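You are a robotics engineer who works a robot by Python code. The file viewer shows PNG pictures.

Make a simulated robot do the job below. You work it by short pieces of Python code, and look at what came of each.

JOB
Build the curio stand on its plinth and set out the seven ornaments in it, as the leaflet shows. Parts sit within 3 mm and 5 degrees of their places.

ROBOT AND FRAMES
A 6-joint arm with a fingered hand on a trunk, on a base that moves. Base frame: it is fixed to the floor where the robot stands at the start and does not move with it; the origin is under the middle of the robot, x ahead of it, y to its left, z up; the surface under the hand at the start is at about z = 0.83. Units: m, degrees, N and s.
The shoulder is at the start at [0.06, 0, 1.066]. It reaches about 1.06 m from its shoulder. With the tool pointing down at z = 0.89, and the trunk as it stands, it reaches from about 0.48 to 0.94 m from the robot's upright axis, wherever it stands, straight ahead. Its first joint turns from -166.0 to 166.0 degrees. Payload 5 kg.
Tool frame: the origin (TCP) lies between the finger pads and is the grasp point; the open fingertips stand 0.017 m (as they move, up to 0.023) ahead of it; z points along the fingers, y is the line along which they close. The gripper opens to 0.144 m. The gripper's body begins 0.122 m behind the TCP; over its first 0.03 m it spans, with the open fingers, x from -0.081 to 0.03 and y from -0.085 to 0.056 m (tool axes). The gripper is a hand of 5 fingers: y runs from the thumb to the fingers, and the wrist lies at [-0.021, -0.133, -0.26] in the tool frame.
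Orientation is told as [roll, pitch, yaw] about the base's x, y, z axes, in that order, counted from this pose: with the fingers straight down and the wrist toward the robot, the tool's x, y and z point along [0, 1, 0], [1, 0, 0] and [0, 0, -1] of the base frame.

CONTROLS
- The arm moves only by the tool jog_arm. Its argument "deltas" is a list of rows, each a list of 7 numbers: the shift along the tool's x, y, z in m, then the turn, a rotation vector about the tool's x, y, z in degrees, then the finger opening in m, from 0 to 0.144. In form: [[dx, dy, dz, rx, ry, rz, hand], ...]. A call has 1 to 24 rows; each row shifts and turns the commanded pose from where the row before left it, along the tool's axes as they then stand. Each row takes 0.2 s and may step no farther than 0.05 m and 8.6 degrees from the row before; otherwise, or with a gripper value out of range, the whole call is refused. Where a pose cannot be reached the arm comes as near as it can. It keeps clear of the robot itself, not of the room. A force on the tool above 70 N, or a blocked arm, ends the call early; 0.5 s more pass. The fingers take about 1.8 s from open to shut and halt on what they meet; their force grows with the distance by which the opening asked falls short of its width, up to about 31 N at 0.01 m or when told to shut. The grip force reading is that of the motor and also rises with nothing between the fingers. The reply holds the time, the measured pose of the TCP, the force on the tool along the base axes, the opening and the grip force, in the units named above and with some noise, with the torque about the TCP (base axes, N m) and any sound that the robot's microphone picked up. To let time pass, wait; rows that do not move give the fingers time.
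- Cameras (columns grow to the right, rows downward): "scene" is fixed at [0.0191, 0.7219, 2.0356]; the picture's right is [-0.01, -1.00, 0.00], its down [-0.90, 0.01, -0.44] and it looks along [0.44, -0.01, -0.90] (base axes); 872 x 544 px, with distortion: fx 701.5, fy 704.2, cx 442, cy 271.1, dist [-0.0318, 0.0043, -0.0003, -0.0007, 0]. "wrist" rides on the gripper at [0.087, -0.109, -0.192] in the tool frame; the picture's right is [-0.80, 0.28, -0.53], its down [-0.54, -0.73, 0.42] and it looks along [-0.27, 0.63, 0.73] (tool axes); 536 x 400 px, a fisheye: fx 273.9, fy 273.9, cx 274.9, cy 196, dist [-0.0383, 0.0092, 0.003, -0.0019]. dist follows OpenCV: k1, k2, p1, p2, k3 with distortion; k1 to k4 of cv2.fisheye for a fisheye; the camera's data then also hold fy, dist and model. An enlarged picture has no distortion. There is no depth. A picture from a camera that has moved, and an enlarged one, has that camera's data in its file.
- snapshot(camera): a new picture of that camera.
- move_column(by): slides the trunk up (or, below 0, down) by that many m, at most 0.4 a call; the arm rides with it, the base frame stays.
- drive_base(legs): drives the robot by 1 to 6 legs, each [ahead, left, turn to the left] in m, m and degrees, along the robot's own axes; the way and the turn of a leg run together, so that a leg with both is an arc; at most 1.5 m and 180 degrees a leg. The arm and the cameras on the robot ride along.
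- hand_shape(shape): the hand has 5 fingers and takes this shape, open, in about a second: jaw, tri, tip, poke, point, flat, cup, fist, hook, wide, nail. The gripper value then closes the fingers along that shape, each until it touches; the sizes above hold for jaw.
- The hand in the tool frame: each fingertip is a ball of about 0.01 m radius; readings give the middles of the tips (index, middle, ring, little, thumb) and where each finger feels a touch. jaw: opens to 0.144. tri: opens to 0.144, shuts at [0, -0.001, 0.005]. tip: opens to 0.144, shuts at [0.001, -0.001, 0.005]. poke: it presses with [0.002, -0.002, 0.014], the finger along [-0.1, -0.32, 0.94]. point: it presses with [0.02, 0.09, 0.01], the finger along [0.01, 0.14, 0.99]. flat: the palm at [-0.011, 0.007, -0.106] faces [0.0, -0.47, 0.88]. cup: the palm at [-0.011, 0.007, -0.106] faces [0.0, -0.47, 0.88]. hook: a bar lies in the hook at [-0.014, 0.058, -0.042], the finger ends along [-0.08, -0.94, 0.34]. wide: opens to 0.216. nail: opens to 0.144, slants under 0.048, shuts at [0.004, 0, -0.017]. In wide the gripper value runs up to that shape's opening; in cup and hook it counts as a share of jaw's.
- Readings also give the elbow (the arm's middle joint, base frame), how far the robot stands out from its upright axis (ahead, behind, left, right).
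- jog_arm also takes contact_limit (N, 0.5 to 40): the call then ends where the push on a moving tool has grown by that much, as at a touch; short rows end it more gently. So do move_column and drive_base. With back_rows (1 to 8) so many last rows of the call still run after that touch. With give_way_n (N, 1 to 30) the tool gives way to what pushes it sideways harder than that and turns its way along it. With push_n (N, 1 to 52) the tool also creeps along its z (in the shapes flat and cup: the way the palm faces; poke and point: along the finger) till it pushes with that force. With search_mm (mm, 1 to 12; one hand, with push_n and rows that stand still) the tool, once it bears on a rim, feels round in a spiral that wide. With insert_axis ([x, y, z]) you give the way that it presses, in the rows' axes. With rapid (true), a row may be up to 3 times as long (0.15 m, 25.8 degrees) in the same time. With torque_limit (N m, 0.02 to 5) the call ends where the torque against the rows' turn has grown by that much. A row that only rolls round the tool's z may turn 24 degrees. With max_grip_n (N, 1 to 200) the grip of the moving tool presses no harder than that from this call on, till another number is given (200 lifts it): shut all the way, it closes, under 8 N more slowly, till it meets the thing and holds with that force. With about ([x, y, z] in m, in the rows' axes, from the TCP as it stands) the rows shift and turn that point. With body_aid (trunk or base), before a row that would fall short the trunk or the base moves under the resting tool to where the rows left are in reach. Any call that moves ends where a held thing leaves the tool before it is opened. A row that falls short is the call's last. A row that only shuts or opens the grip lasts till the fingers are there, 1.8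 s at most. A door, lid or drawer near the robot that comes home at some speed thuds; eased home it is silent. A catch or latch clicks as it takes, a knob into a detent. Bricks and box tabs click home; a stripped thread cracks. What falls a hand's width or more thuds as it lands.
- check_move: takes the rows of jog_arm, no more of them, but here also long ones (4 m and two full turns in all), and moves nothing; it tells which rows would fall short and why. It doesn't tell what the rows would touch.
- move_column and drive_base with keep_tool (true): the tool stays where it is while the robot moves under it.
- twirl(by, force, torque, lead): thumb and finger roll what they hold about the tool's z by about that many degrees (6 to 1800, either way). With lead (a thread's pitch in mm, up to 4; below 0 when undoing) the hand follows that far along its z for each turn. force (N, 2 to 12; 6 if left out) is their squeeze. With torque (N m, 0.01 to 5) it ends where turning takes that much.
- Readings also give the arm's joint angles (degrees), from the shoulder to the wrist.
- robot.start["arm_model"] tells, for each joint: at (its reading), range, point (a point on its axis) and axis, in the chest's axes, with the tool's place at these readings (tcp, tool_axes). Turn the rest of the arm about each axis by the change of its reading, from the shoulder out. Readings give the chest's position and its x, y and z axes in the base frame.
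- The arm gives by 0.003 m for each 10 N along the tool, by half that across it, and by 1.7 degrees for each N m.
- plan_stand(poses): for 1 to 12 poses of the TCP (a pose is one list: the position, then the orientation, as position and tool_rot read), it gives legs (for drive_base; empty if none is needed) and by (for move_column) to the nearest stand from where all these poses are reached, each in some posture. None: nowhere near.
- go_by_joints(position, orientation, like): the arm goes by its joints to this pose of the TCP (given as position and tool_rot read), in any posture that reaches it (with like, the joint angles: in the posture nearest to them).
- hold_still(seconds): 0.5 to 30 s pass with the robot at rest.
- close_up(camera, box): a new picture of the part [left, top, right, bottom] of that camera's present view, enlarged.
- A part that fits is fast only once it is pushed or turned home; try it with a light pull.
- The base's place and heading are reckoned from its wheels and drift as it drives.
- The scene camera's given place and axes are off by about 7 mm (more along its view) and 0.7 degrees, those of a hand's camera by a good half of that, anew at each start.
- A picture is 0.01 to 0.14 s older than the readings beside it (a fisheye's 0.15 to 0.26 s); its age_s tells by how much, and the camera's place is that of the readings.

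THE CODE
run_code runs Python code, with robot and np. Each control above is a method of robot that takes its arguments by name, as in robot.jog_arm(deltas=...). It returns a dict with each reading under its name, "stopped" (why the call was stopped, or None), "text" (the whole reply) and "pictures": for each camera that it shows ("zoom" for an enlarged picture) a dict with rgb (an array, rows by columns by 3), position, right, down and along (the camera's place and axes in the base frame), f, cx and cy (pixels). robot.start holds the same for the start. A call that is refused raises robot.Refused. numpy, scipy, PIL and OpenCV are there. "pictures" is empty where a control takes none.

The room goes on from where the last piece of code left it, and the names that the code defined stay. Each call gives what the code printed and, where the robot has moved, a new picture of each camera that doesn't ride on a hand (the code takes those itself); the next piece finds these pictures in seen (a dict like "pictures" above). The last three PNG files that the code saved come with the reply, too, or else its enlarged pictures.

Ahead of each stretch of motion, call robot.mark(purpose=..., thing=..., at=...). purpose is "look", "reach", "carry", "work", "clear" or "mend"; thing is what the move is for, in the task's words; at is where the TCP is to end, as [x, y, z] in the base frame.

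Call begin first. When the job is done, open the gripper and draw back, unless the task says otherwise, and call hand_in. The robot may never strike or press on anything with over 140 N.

Request:
begin()

```text
The code runs in /workdir/runs/start0.
clock: 0.0
position: [0.4484, 0.3003, 1.0889]
tool_rot: [-0.1, 0.0, -0.1]
contact_force: [-0.3, -0.1, 0.0]
torque: [-0.01, 0.02, 0.01]
opening: 0.1437
gripper_force: 0.0
shape: jaw
fingertips: [[0.0083, 0.0812, 0.0046], [-0.0154, 0.0823, 0.0063], [-0.0392, 0.0828, -0.0001], [-0.0609, 0.0793, -0.0271], [-0.0002, -0.0827, 0.0027]]
joint angles: [-47.4, -11.1, 0.0, 116.5, -50.4, 61.8, 46.2]
elbow: [0.0411, -0.0234, 1.4185]
trunk travel left (down, up): [-0.475, 0.115]
robot x, y, heading: [-0.0037, 0.0009, -0.2]
stands out: [0.556, 0.319, 0.404, 0.319]
chest position: [-0.0001, 0.0008, 1.0643]
chest axes: [[1.0, 0.0, -0.0003], [0.0, 1.0, -0.001], [0.0003, 0.001, 1.0]]
at 0 s; pictures: scene
```

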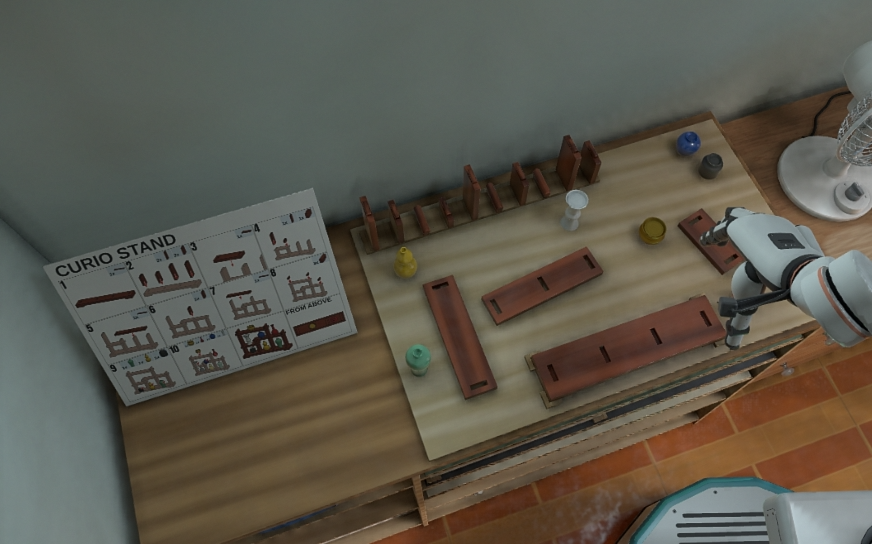

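```python
import numpy as np, cv2
from PIL import Image
print(robot.start.keys())
print(robot.start['arm_model'])
p=robot.start['pictures']['scene']
print({k:v for k,v in p.items() if k!='rgb'})
def cu(cam,box,name):
    r=robot.close_up(camera=cam,box=box)
    z=r['pictures']['zoom']
    Image.fromarray(z['rgb']).save(name)
    return z
z=cu('scene',[40,180,370,410],'leaf.png'); print(z['rgb'].shape,{k:v for k,v in z.items() if k!='rgb'})
z=cu('scene',[340,100,780,420],'parts.png')
```

```text
dict_keys(['stopped', 'text', 'clock', 'position', 'tool_rot', 'contact_force', 'torque', 'opening', 'gripper_force', 'shape', 'fingertips', 'joint angles', 'elbow', 'trunk travel left (down, up)', 'robot x, y, heading', 'stands out', 'chest position', 'chest axes', 'pictures', 'arm_model'])
{'at': [-47.36, -11.14, 0.0, 116.45, -50.4, 61.83, 46.22], 'range': [[-164.0, 164.0], [-84.0, 118.0], [0.0, 0.0], [2.0, 147.0], [-164.0, 164.0], [-164.0, 164.0], [-172.0, 172.0]], 'point': [[0.0597, -0.0009, -0.1714], [0.0597, -0.0011, 0.0003], [0.0458, -0.0163, 0.1044], [0.0393, -0.0235, 0.3549], [0.1321, 0.0773, 0.3581], [0.3144, 0.2753, 0.2847], [0.3565, 0.2754, 0.2288]], 'axis': [[0.0003, 0.001, -1.0], [-0.7356, 0.6774, 0.0005], [0.0, 0.0, 0.0], [-0.7356, 0.6774, 0.0005], [0.6534, 0.7098, -0.2631], [-0.1983, 0.5999, -0.7751], [0.6019, 0.001, -0.7986]], 'slides': [False, False, False, False, False, False, False], 'tcp': [0.4477, 0.2969, 0.0245], 'tool_axes': [[-0.0002, 1.0, 0.0011], [1.0, 0.0002, 0.0001], [0.0001, 0.0011, -1.0]]}
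{'position': array([0.0191, 0.7219, 2.0356]), 'right': array([-0.0131, -0.9999,  0.    ]), 'down': array([-0.9001,  0.0118, -0.4355]), 'along': array([ 0.4355, -0.0057, -0.9002]), 'f': 701.5, 'cx': 442.0, 'cy': 271.1, 'fy': 704.2, 'dist': array([-0.0318,  0.0043, -0.0003, -0.0007,  0.    ]), 'model': 'radial', 'age_s': 0.035}
(545, 872, 3) {'position': array([0.0191, 0.7219, 2.0356]), 'right': array([-0.0131, -0.9999,  0.    ]), 'down': array([-0.9001,  0.0118, -0.4355]), 'along': array([ 0.4355, -0.0057, -0.9002]), 'f': 1651.5, 'cx': 998.9, 'cy': 215.4, 'age_s': 0.035}
at 0 s; pictures: leaf.png, parts.png
```

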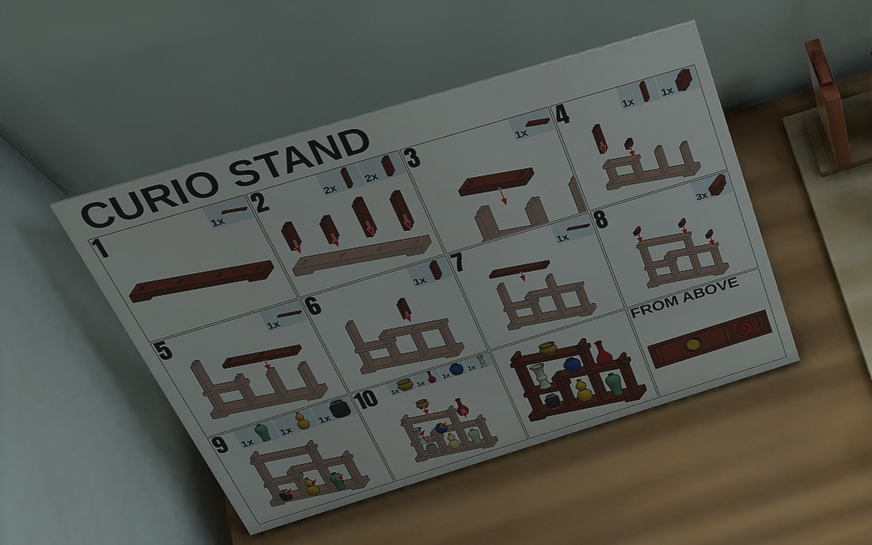

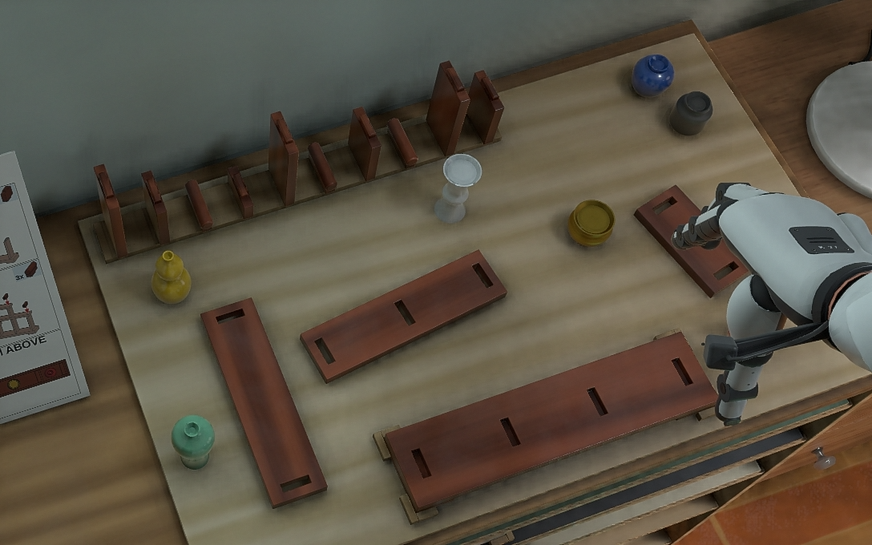

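```python
import numpy as np, cv2
from PIL import Image
S=robot.start['pictures']['scene']
def proj(pic,P):
    P=np.atleast_2d(np.array(P,float))
    d=P-pic['position']
    x=d@pic['right'];y=d@pic['down'];z=d@pic['along']
    a=x/z;b=y/z
    fy=pic.get('fy',pic['f'])
    if 'dist' in pic and pic.get('model')=='radial':
        k1,k2,p1,p2,k3=pic['dist']; r2=a*a+b*b
        s=1+k1*r2+k2*r2**2+k3*r2**3
        a,b=a*s+2*p1*a*b+p2*(r2+2*a*a), b*s+p1*(r2+2*b*b)+2*p2*a*b
    elif 'dist' in pic:
        k=pic['dist']; r=np.hypot(x,y); th=np.arctan2(r,z)
        td=th*(1+k[0]*th**2+k[1]*th**4+k[2]*th**6+k[3]*th**8)
        a=x/np.maximum(r,1e-12)*td; b=y/np.maximum(r,1e-12)*td
    return np.stack([pic['f']*a+pic['cx'],fy*b+pic['cy']],-1)
def ray(pic,uv):
    uv=np.atleast_2d(np.array(uv,float))
    fy=pic.get('fy',pic['f'])
    K=np.array([[pic['f'],0,pic['cx']],[0,fy,pic['cy']],[0,0,1]])
    if 'dist' in pic and pic.get('model')=='radial':
        n=cv2.undistortPoints(uv.reshape(-1,1,2),K,np.array(pic['dist'])).reshape(-1,2)
    elif 'dist' in pic:
        n=cv2.fisheye.undistortPoints(uv.reshape(-1,1,2),K,np.array(pic['dist'][:4])).reshape(-1,2)
    else:
        n=np.stack([(uv[:,0]-pic['cx'])/pic['f'],(uv[:,1]-pic['cy'])/fy],-1)
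    d=n[:,:1]*pic['right']+n[:,1:]*pic['down']+pic['along']
    return d/np.linalg.norm(d,axis=1,keepdims=True)
def bp(pic,uv,z):
    d=ray(pic,uv); t=(z-pic['position'][2])/d[:,2]
    return pic['position']+d*t[:,None]
def zoom(cam,box):
    return robot.close_up(camera=cam,box=list(map(float,box)))['pictures']['zoom']
# leaflet corners in scene
cor=np.array([[44,265],[313,188],[357,334],[126,404]],float)
dirs=ray(S,cor)
n=np.stack([dirs@S['right'],dirs@S['down'],dirs@S['along']],-1); n=n[:,:2]/n[:,2:]
W,H=2400,1600
Hm=cv2.getPerspectiveTransform(np.float32([[0,0],[W,0],[W,H],[0,H]]),np.float32(n))
xx,yy=np.meshgrid(np.arange(W),np.arange(H))
pp=cv2.perspectiveTransform(np.stack([xx,yy],-1).reshape(-1,1,2).astype(np.float32),Hm).reshape(H,W,2)
out=np.zeros((H,W,3)); wt=np.zeros((H,W))
for x0 in [40,110,180,240]:
  for y0 in [180,230,280,325]:
    z=zoom('scene',[x0,y0,x0+140,y0+87])
    u=(pp[...,0]*z['f']+z['cx']).astype(np.float32); v=(pp[...,1]*z['f']+z['cy']).astype(np.float32)
    h,w=z['rgb'].shape[:2]
    m=(u>2)&(u<w-3)&(v>2)&(v<h-3)
    im=cv2.remap(z['rgb'],u,v,cv2.INTER_CUBIC)
    out+=im*m[...,None]; wt+=m
leaf=out/np.maximum(wt,1)[...,None]
leaf=np.clip(leaf*2.0,0,255).astype(np.uint8)
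Image.fromarray(leaf).resize((1500,1000)).save('leaf.png')
Image.fromarray(leaf[200:1150,0:1250]).save('leafA.png')
Image.fromarray(leaf[200:1150,1150:]).save('leafB.png')
```

```text
at 0 s; pictures: leaf.png, leafA.png, leafB.png
```

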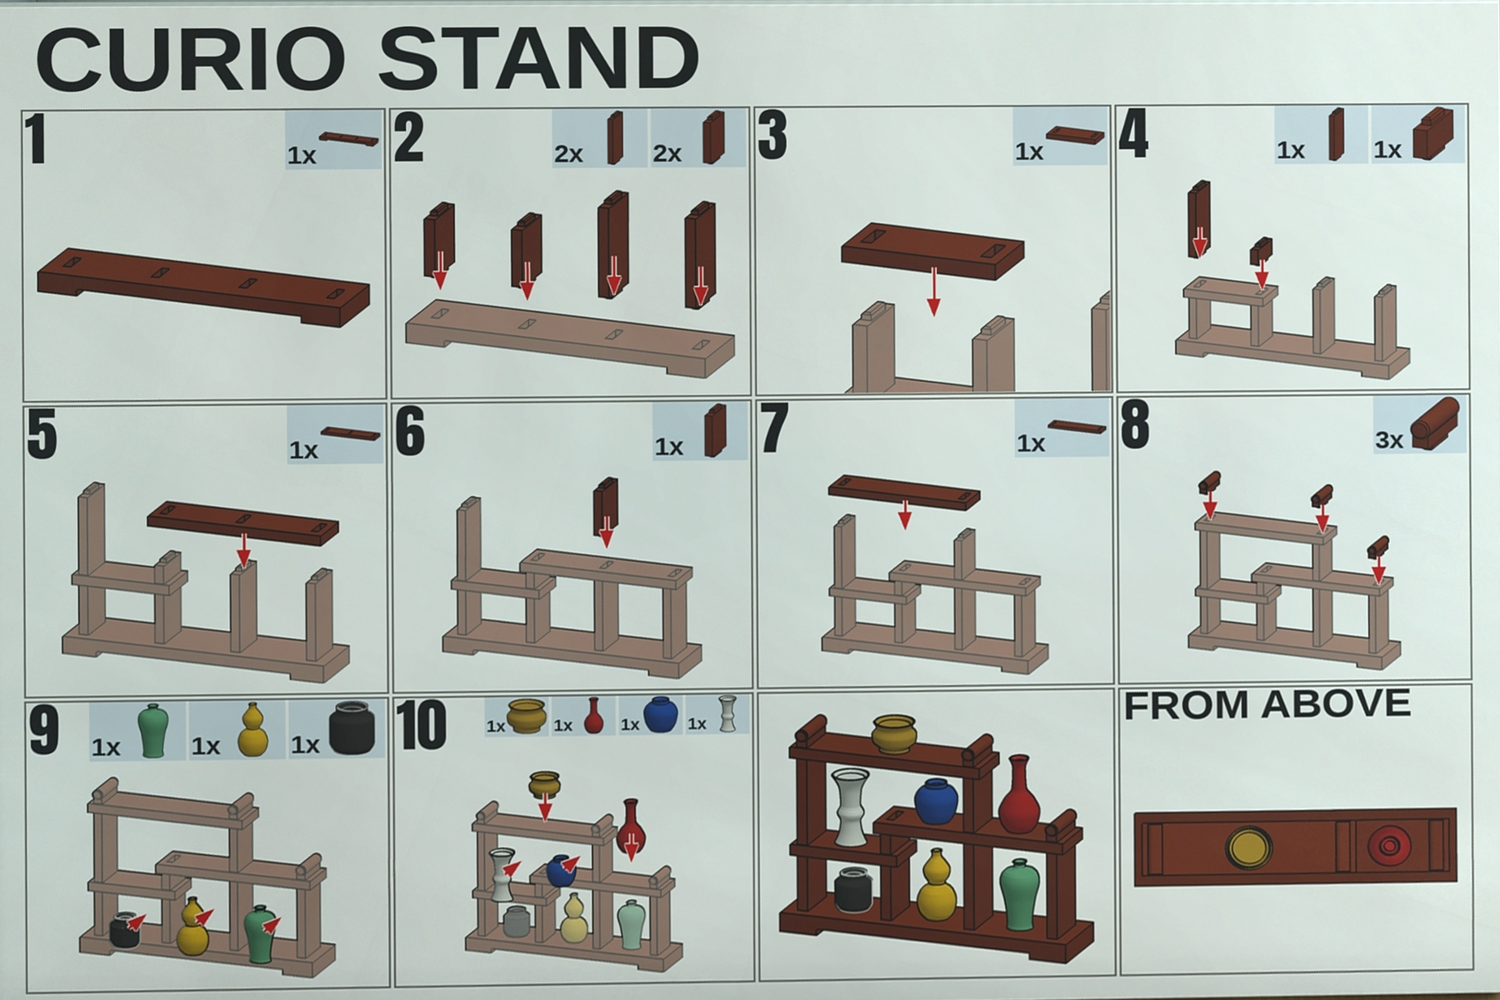

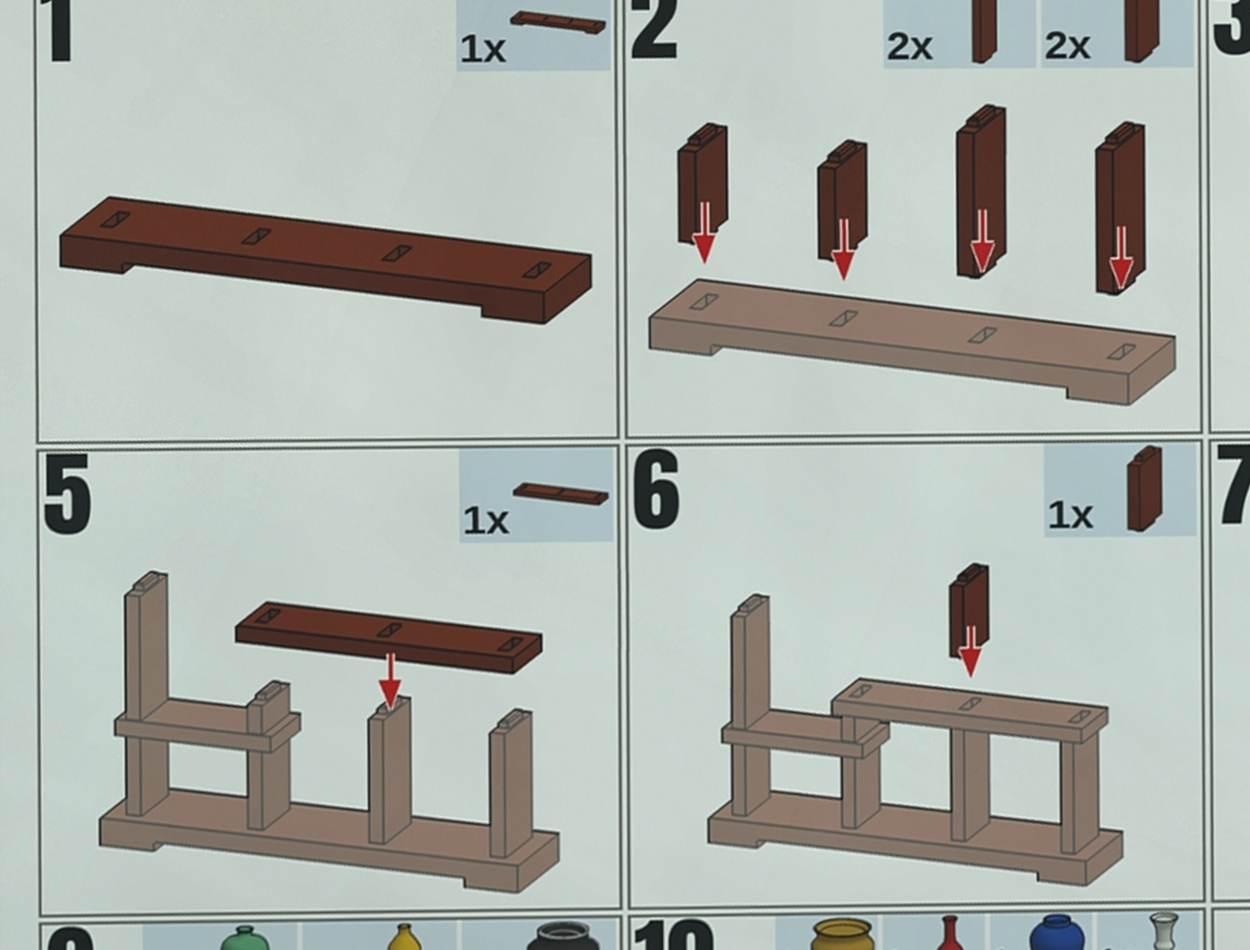

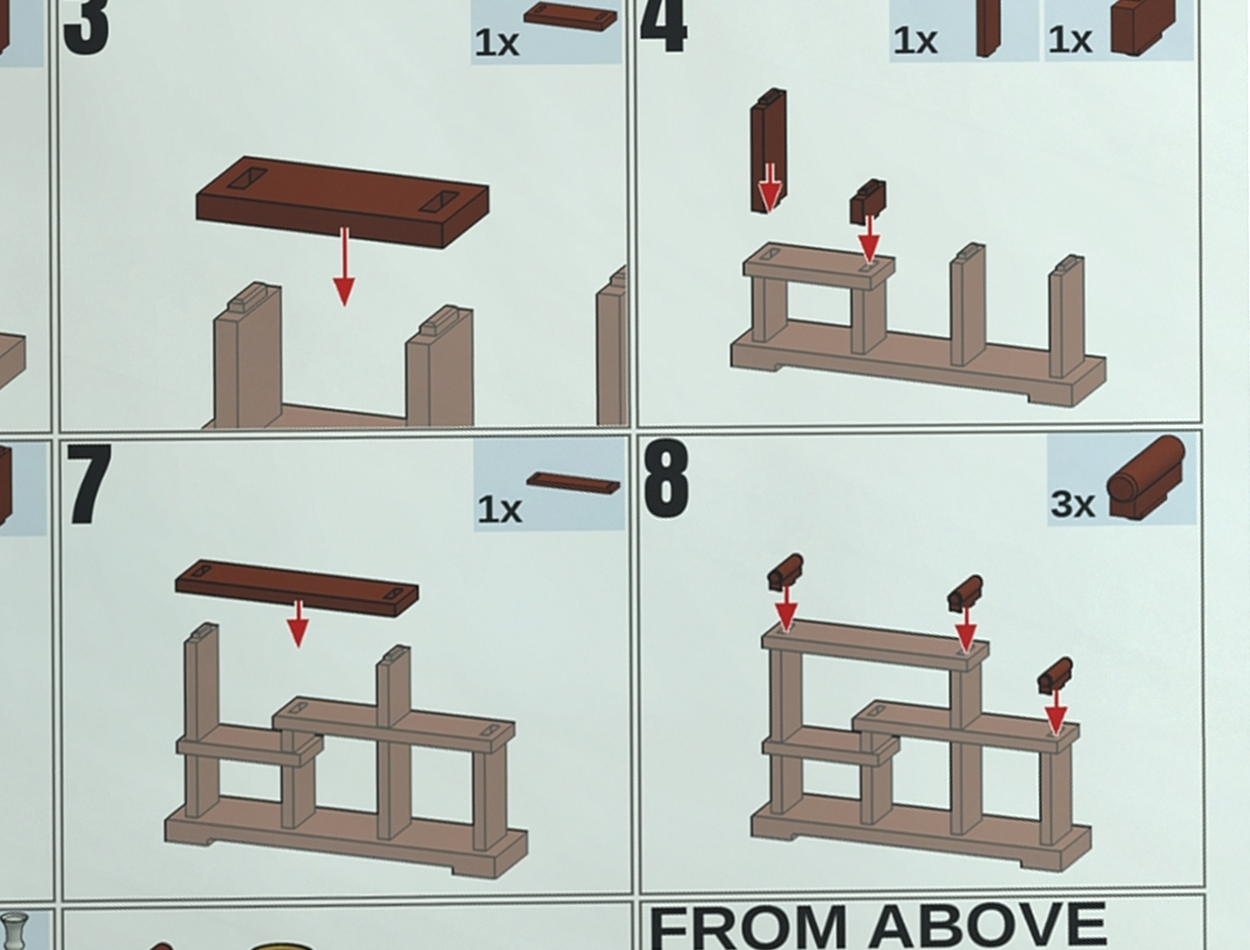

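```python
Image.fromarray(leaf[1090:1600,1200:2400]).resize((1800,765),Image.LANCZOS).save('leafA.png')
def zs(cam,box,name,gain=1.5,scale=1.5):
    z=zoom(cam,box); im=np.clip(z['rgb']*gain,0,255).astype(np.uint8)
    if scale!=1:
        im=cv2.resize(im,None,fx=scale,fy=scale,interpolation=cv2.INTER_CUBIC)
        z=dict(z); z['f']=z['f']*scale; z['cx']=(z['cx']+.5)*scale-.5; z['cy']=(z['cy']+.5)*scale-.5
        z['rgb']=cv2.resize(z['rgb'],None,fx=scale,fy=scale,interpolation=cv2.INTER_CUBIC)
    Image.fromarray(im).save(name); return z
Z1=zs('scene',[345,160,495,260],'z1.png',1.8)
Z2=zs('scene',[470,125,620,225],'z2.png',1.8)
```

```text
at 0 s; pictures: leafA.png, z1.png, z2.png
```

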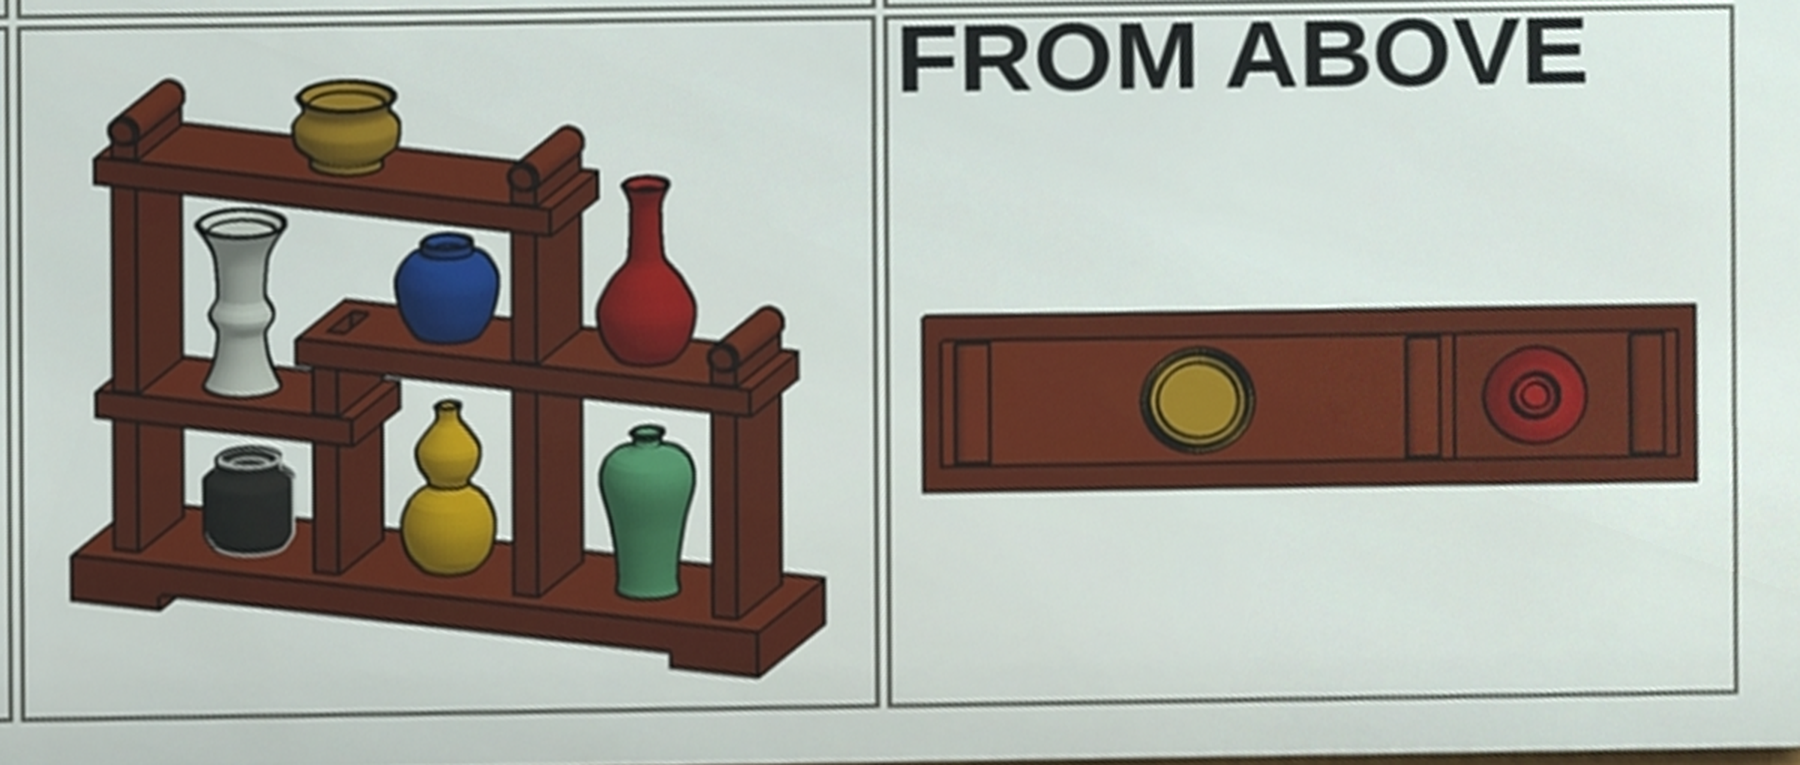

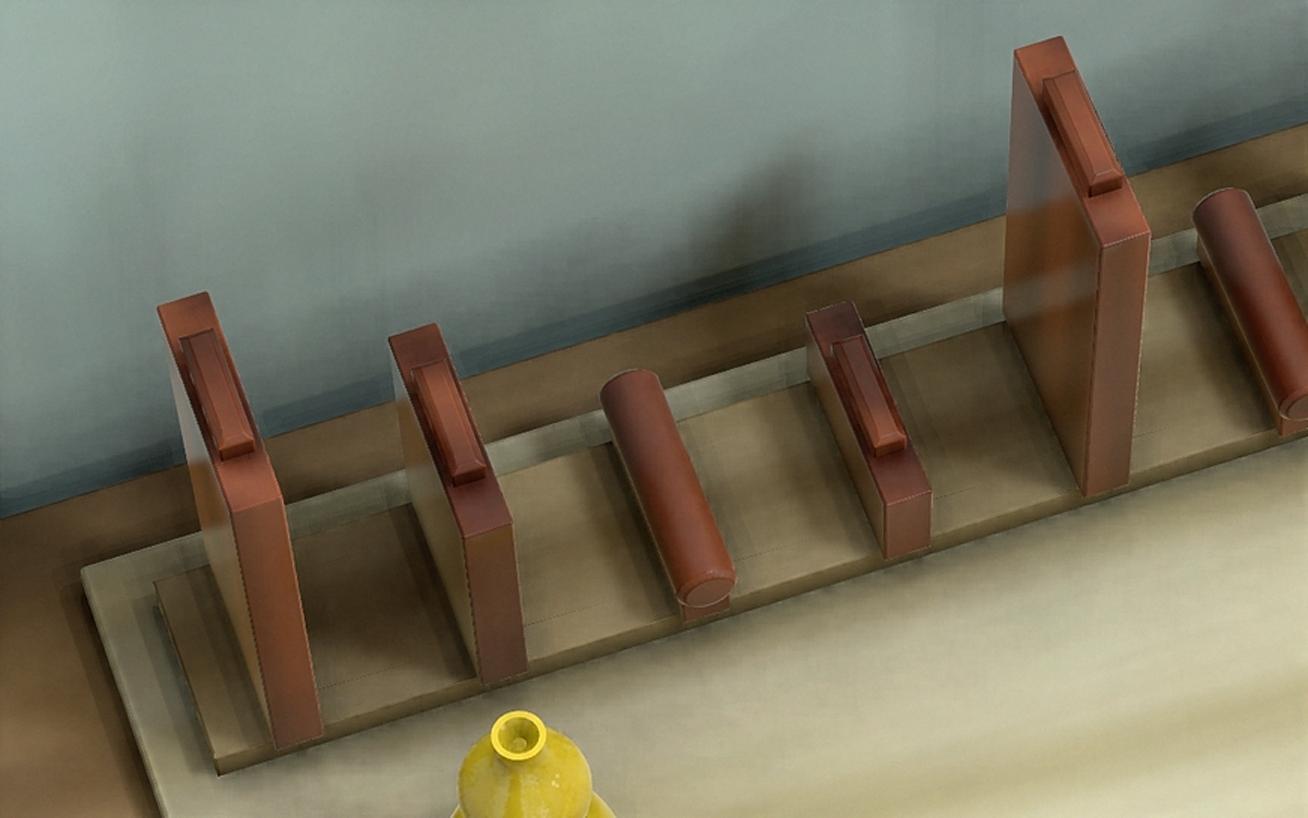

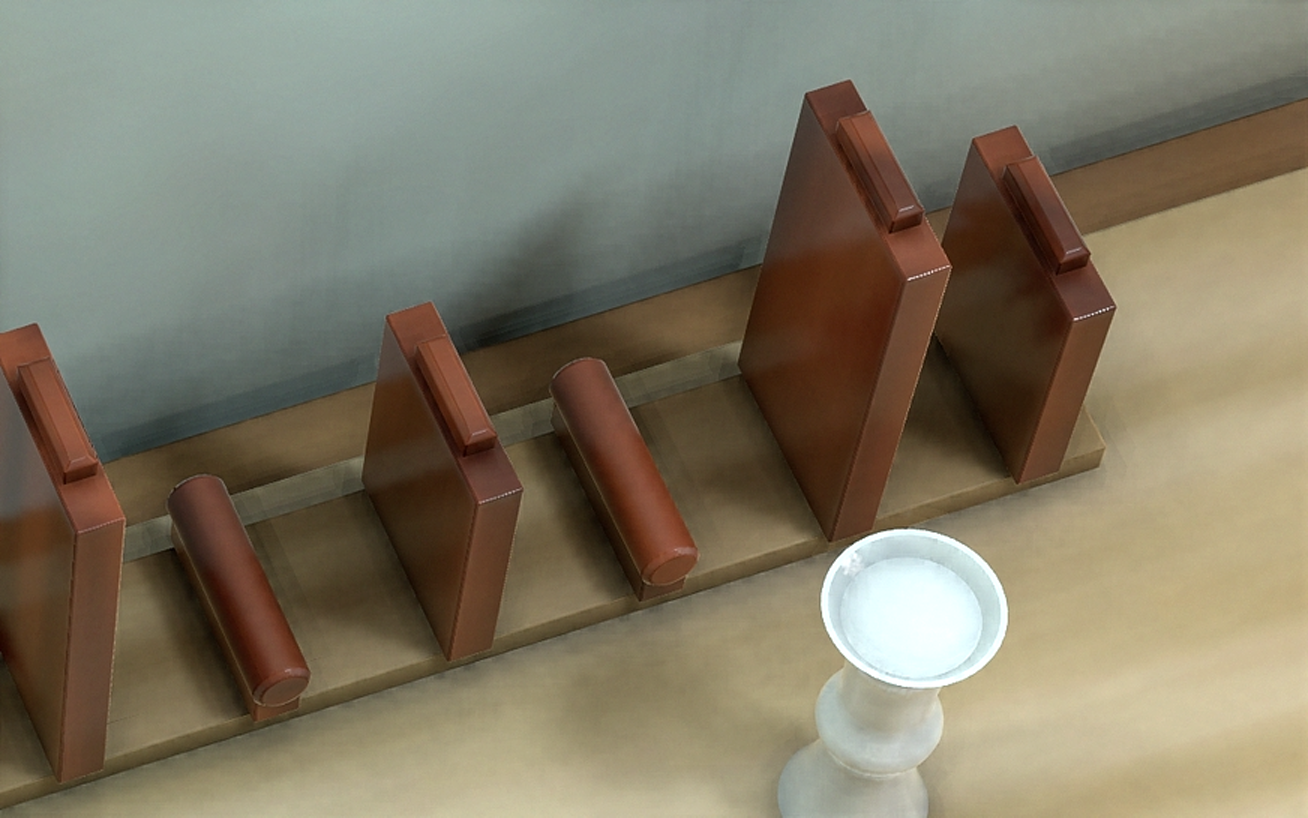

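```python
Z3=zs('scene',[515,280,745,425],'z1.png',1.8)
Z4=zs('scene',[620,110,850,300],'z2.png',1.8)
W0=robot.snapshot(camera='wrist')['pictures']['wrist']
Image.fromarray(W0['rgb']).resize((1072,800),Image.LANCZOS).save('w.png')
print({k:v for k,v in W0.items() if k!='rgb'})
```

```text
{'position': array([0.34  , 0.3858, 1.282 ]), 'right': array([ 0.2831, -0.7959,  0.5351]), 'down': array([-0.7271, -0.5419, -0.4214]), 'along': array([ 0.6254, -0.2698, -0.7322]), 'f': 273.9, 'cx': 274.9, 'cy': 196.0, 'fy': 273.9, 'dist': array([-0.0383,  0.0092,  0.003 , -0.0019]), 'model': 'fisheye', 'age_s': 0.168}
at 0 s; pictures: z1.png, z2.png, w.png
```

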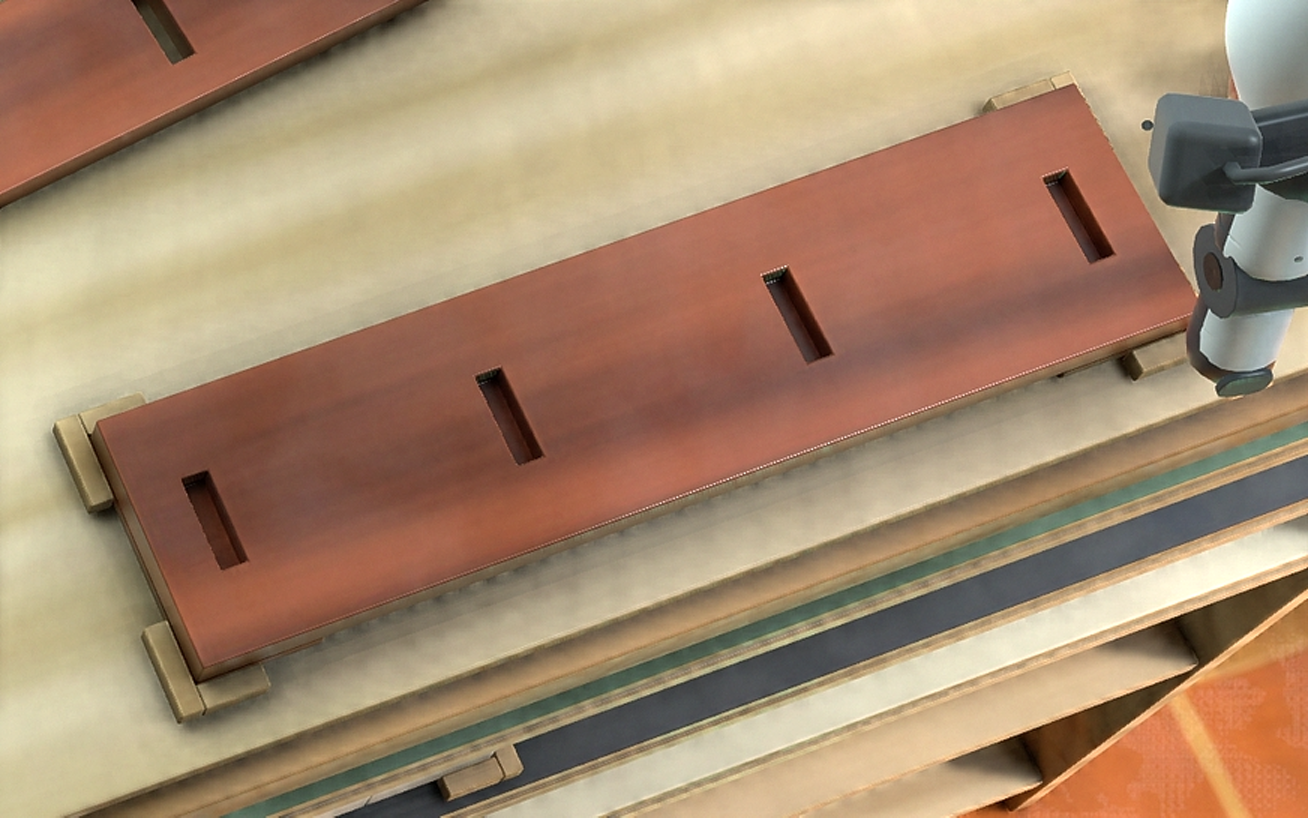

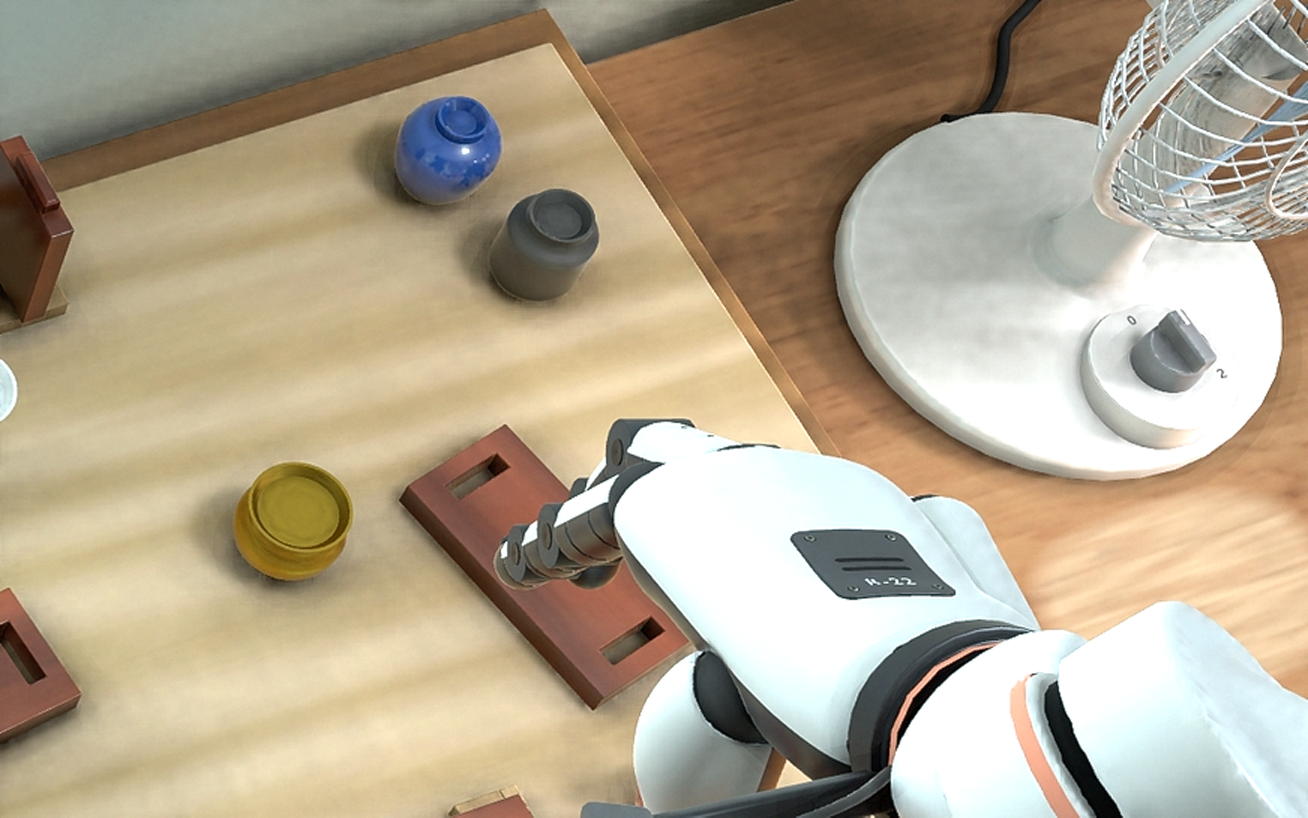

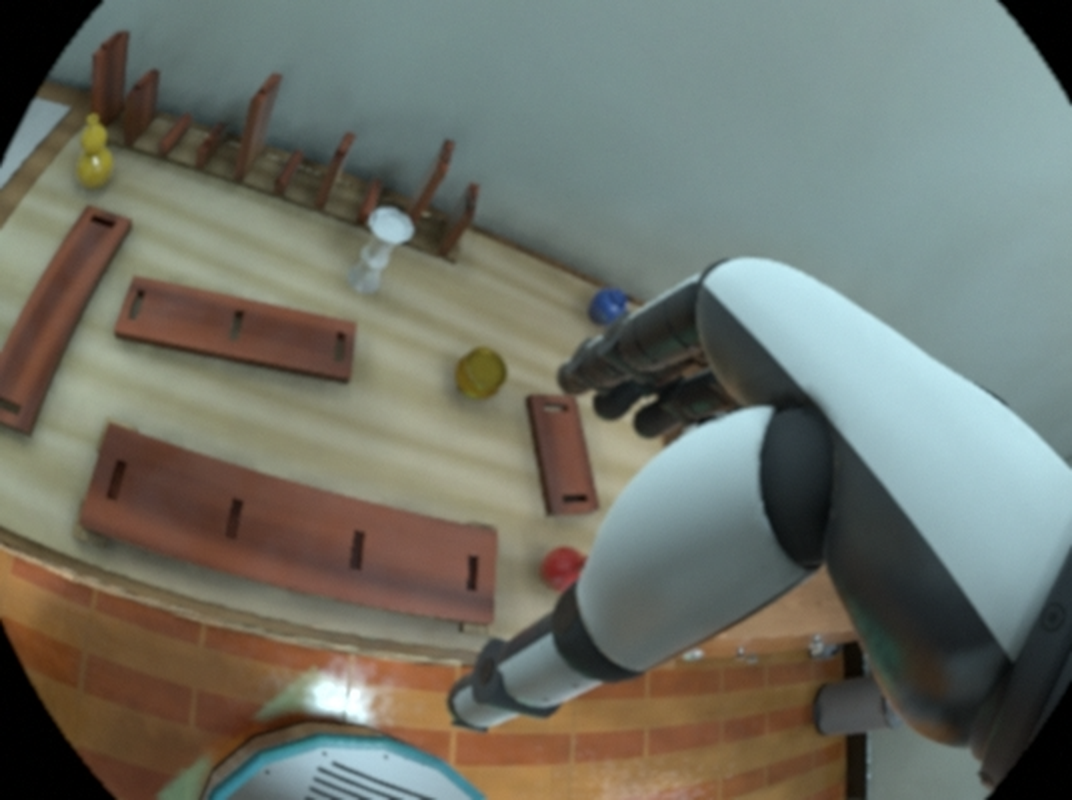

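```python
np.set_printoptions(precision=4,suppress=True,linewidth=160)
sl=[[(181,478),(209,470),(248,561),(221,570)],[(474,376),(501,368),(543,457),(517,465)],[(760,275),(787,266),(833,355),(808,363)],[(1042,177),(1067,169),(1114,255),(1090,263)]]
for zt in [0.855]:
    C=[]
    for s in sl:
        P=bp(Z3,s,zt); C.append(P.mean(0)); print(P.mean(0),np.linalg.norm(P[1]-P[0]),np.linalg.norm(P[2]-P[1]),np.linalg.norm(P[3]-P[2]),np.linalg.norm(P[3]-P[0]))
    C=np.array(C); print(np.linalg.norm(np.diff(C,axis=0),axis=1)); d=C[0]-C[3]; print(np.degrees(np.arctan2(d[1],d[0])))
    P=bp(Z3,[(97,421),(1075,84),(1198,312),(203,668)],zt); print(P,np.linalg.norm(P-np.roll(P,1,0),axis=1))
def height(pic,uvb,uvt,zb):
    B=bp(pic,[uvb],zb)[0]; d=ray(pic,[uvt])[0]; o=pic['position']
    t=((B-o)[:2]@d[:2])/(d[:2]@d[:2]); T=o+t*d
    return B,T[2]-zb,np.linalg.norm((T-B)[:2])
for nm,pic,b,t in [('0',Z1,(276,751),(231,513)),('1',Z1,(482,685),(464,538)),('3',Z1,(885,560),(885,504)),('4',Z1,(1084,498),(1101,248)),('6',Z2,(449,661),(477,503)),('8',Z2,(831,541),(907,280)),('9',Z2,(1018,485),(1073,320))]:
    print(nm,height(pic,b,t,0.838))
Z5=zs('scene',[395,235,625,405],'z1.png',1.8)
Z6=zs('scene',[380,235,480,300],'z2.png',1.8)
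Z7=zs('scene',[380,335,520,410],'z3.png',1.8)
```

```text
[0.3908 0.5231 0.855 ] 0.009315865750968128 0.031132951177772088 0.009041248191606831 0.03150553964252636
[0.4234 0.4277 0.855 ] 0.00921734215351659 0.031219811391658775 0.00882389797109812 0.031299513427457855
[0.4562 0.3318 0.855 ] 0.009571332684082053 0.03202432710694779 0.008721794433535412 0.03191160306831467
[0.4889 0.2361 0.855 ] 0.009011824270289934 0.031585925083750334 0.008615765987316297 0.03166349674666864
[0.1008 0.1013 0.1011]
108.85759443182394
[[0.4235 0.5575 0.855 ]
 [0.5352 0.2289 0.855 ]
 [0.4554 0.2037 0.855 ]
 [0.3437 0.5306 0.855 ]] [0.0842 0.3471 0.0837 0.3454]
0 (array([0.6412, 0.8447, 0.838 ]), np.float64(0.11217807771127408), np.float64(4.666691167823244e-05))
1 (array([0.6581, 0.7966, 0.838 ]), np.float64(0.07028053772615495), np.float64(0.00016940753942774368))
3 (array([0.6906, 0.701 , 0.838 ]), np.float64(0.026753592038426866), np.float64(0.00021174346077321342))
4 (array([0.707 , 0.6531, 0.838 ]), np.float64(0.11110149512554612), np.float64(0.0005631934492606101))
6 (array([0.74  , 0.5571, 0.838 ]), np.float64(0.07048160070772325), np.float64(0.0005832555802830255))
8 (array([0.773, 0.461, 0.838]), np.float64(0.11066741597356733), np.float64(0.00040488178100180907))
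9 (array([0.7887, 0.4133, 0.838 ]), np.float64(0.07093791327305554), np.float64(0.0005077618328346427))
at 0 s; pictures: z1.png, z2.png, z3.png
```

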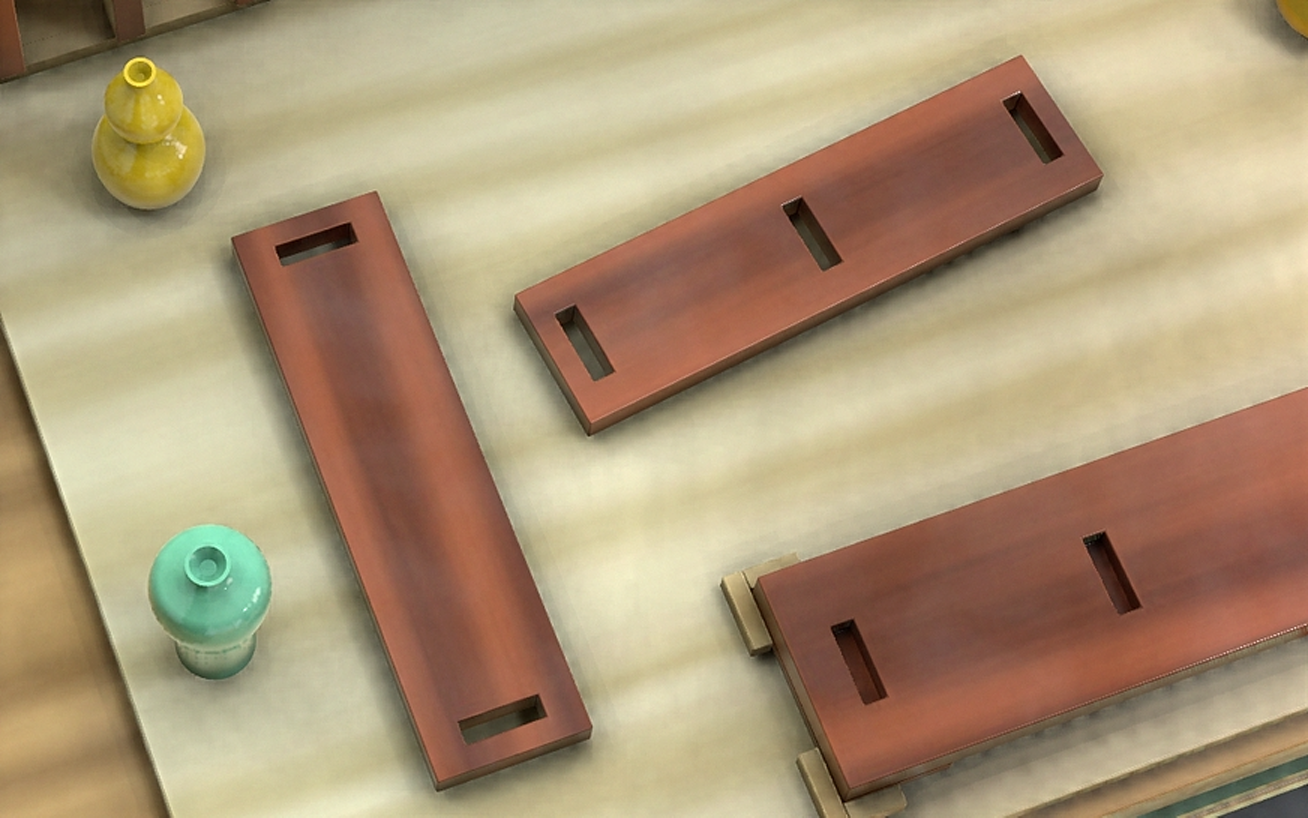

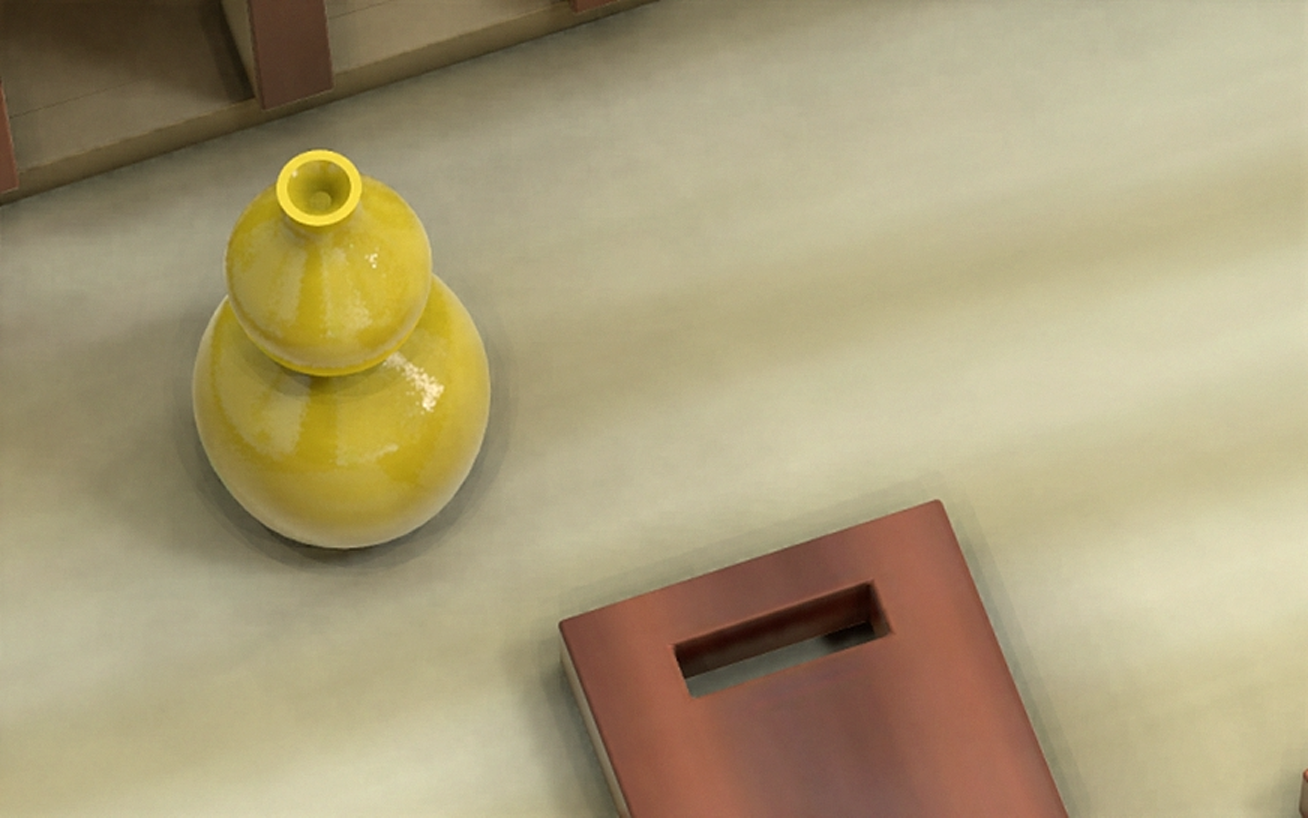

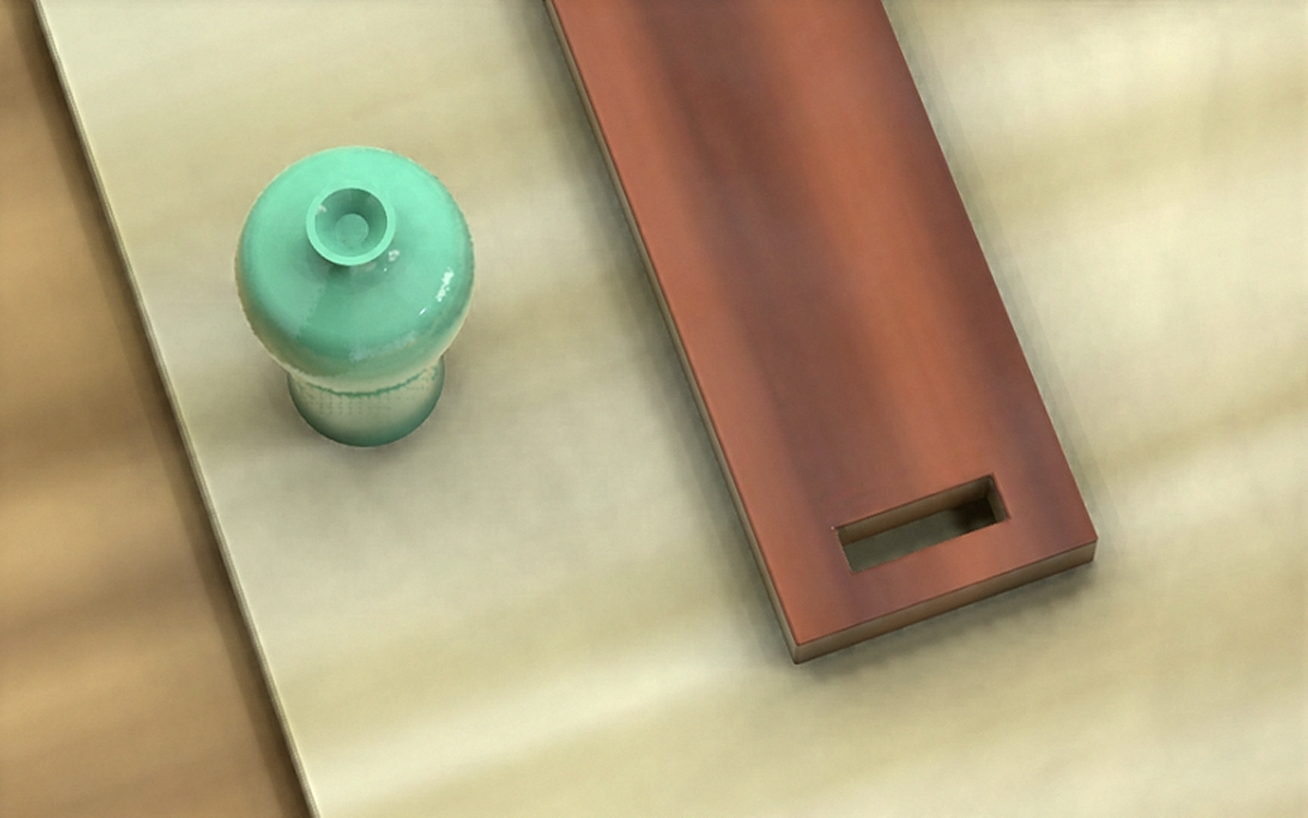

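```python
import time
Wa=zs('wrist',[30,190,260,340],'z1.png',1.4,1.5)
print(Wa['rgb'].shape,{k:v for k,v in Wa.items() if k!='rgb'})
Wb=zs('wrist',[30,5,260,160],'z2.png',1.4,1.5)
print(Wb['rgb'].shape,{k:v for k,v in Wb.items() if k!='rgb'})
Wc=zs('wrist',[200,130,400,310],'z3.png',1.4,1.5)
r=robot.snapshot(camera='wrist'); print(r.keys()); print(r['text'])
```

```text
(804, 804, 3) {'position': array([0.34  , 0.3858, 1.282 ]), 'right': array([ 0.2831, -0.7959,  0.5351]), 'down': array([-0.7271, -0.5419, -0.4214]), 'along': array([ 0.6254, -0.2698, -0.7322]), 'f': 528.9000000000001, 'cx': 832.9000000000001, 'cy': 165.55, 'age_s': 0.168}
(804, 804, 3) {'position': array([0.34  , 0.3858, 1.282 ]), 'right': array([ 0.2831, -0.7959,  0.5351]), 'down': array([-0.7271, -0.5419, -0.4214]), 'along': array([ 0.6254, -0.2698, -0.7322]), 'f': 384.75, 'cx': 824.9499999999999, 'cy': 824.9499999999999, 'age_s': 0.168}
dict_keys(['stopped', 'text', 'taken', 'pictures'])
taken
at 0 s; pictures: z1.png, z2.png, z3.png
```

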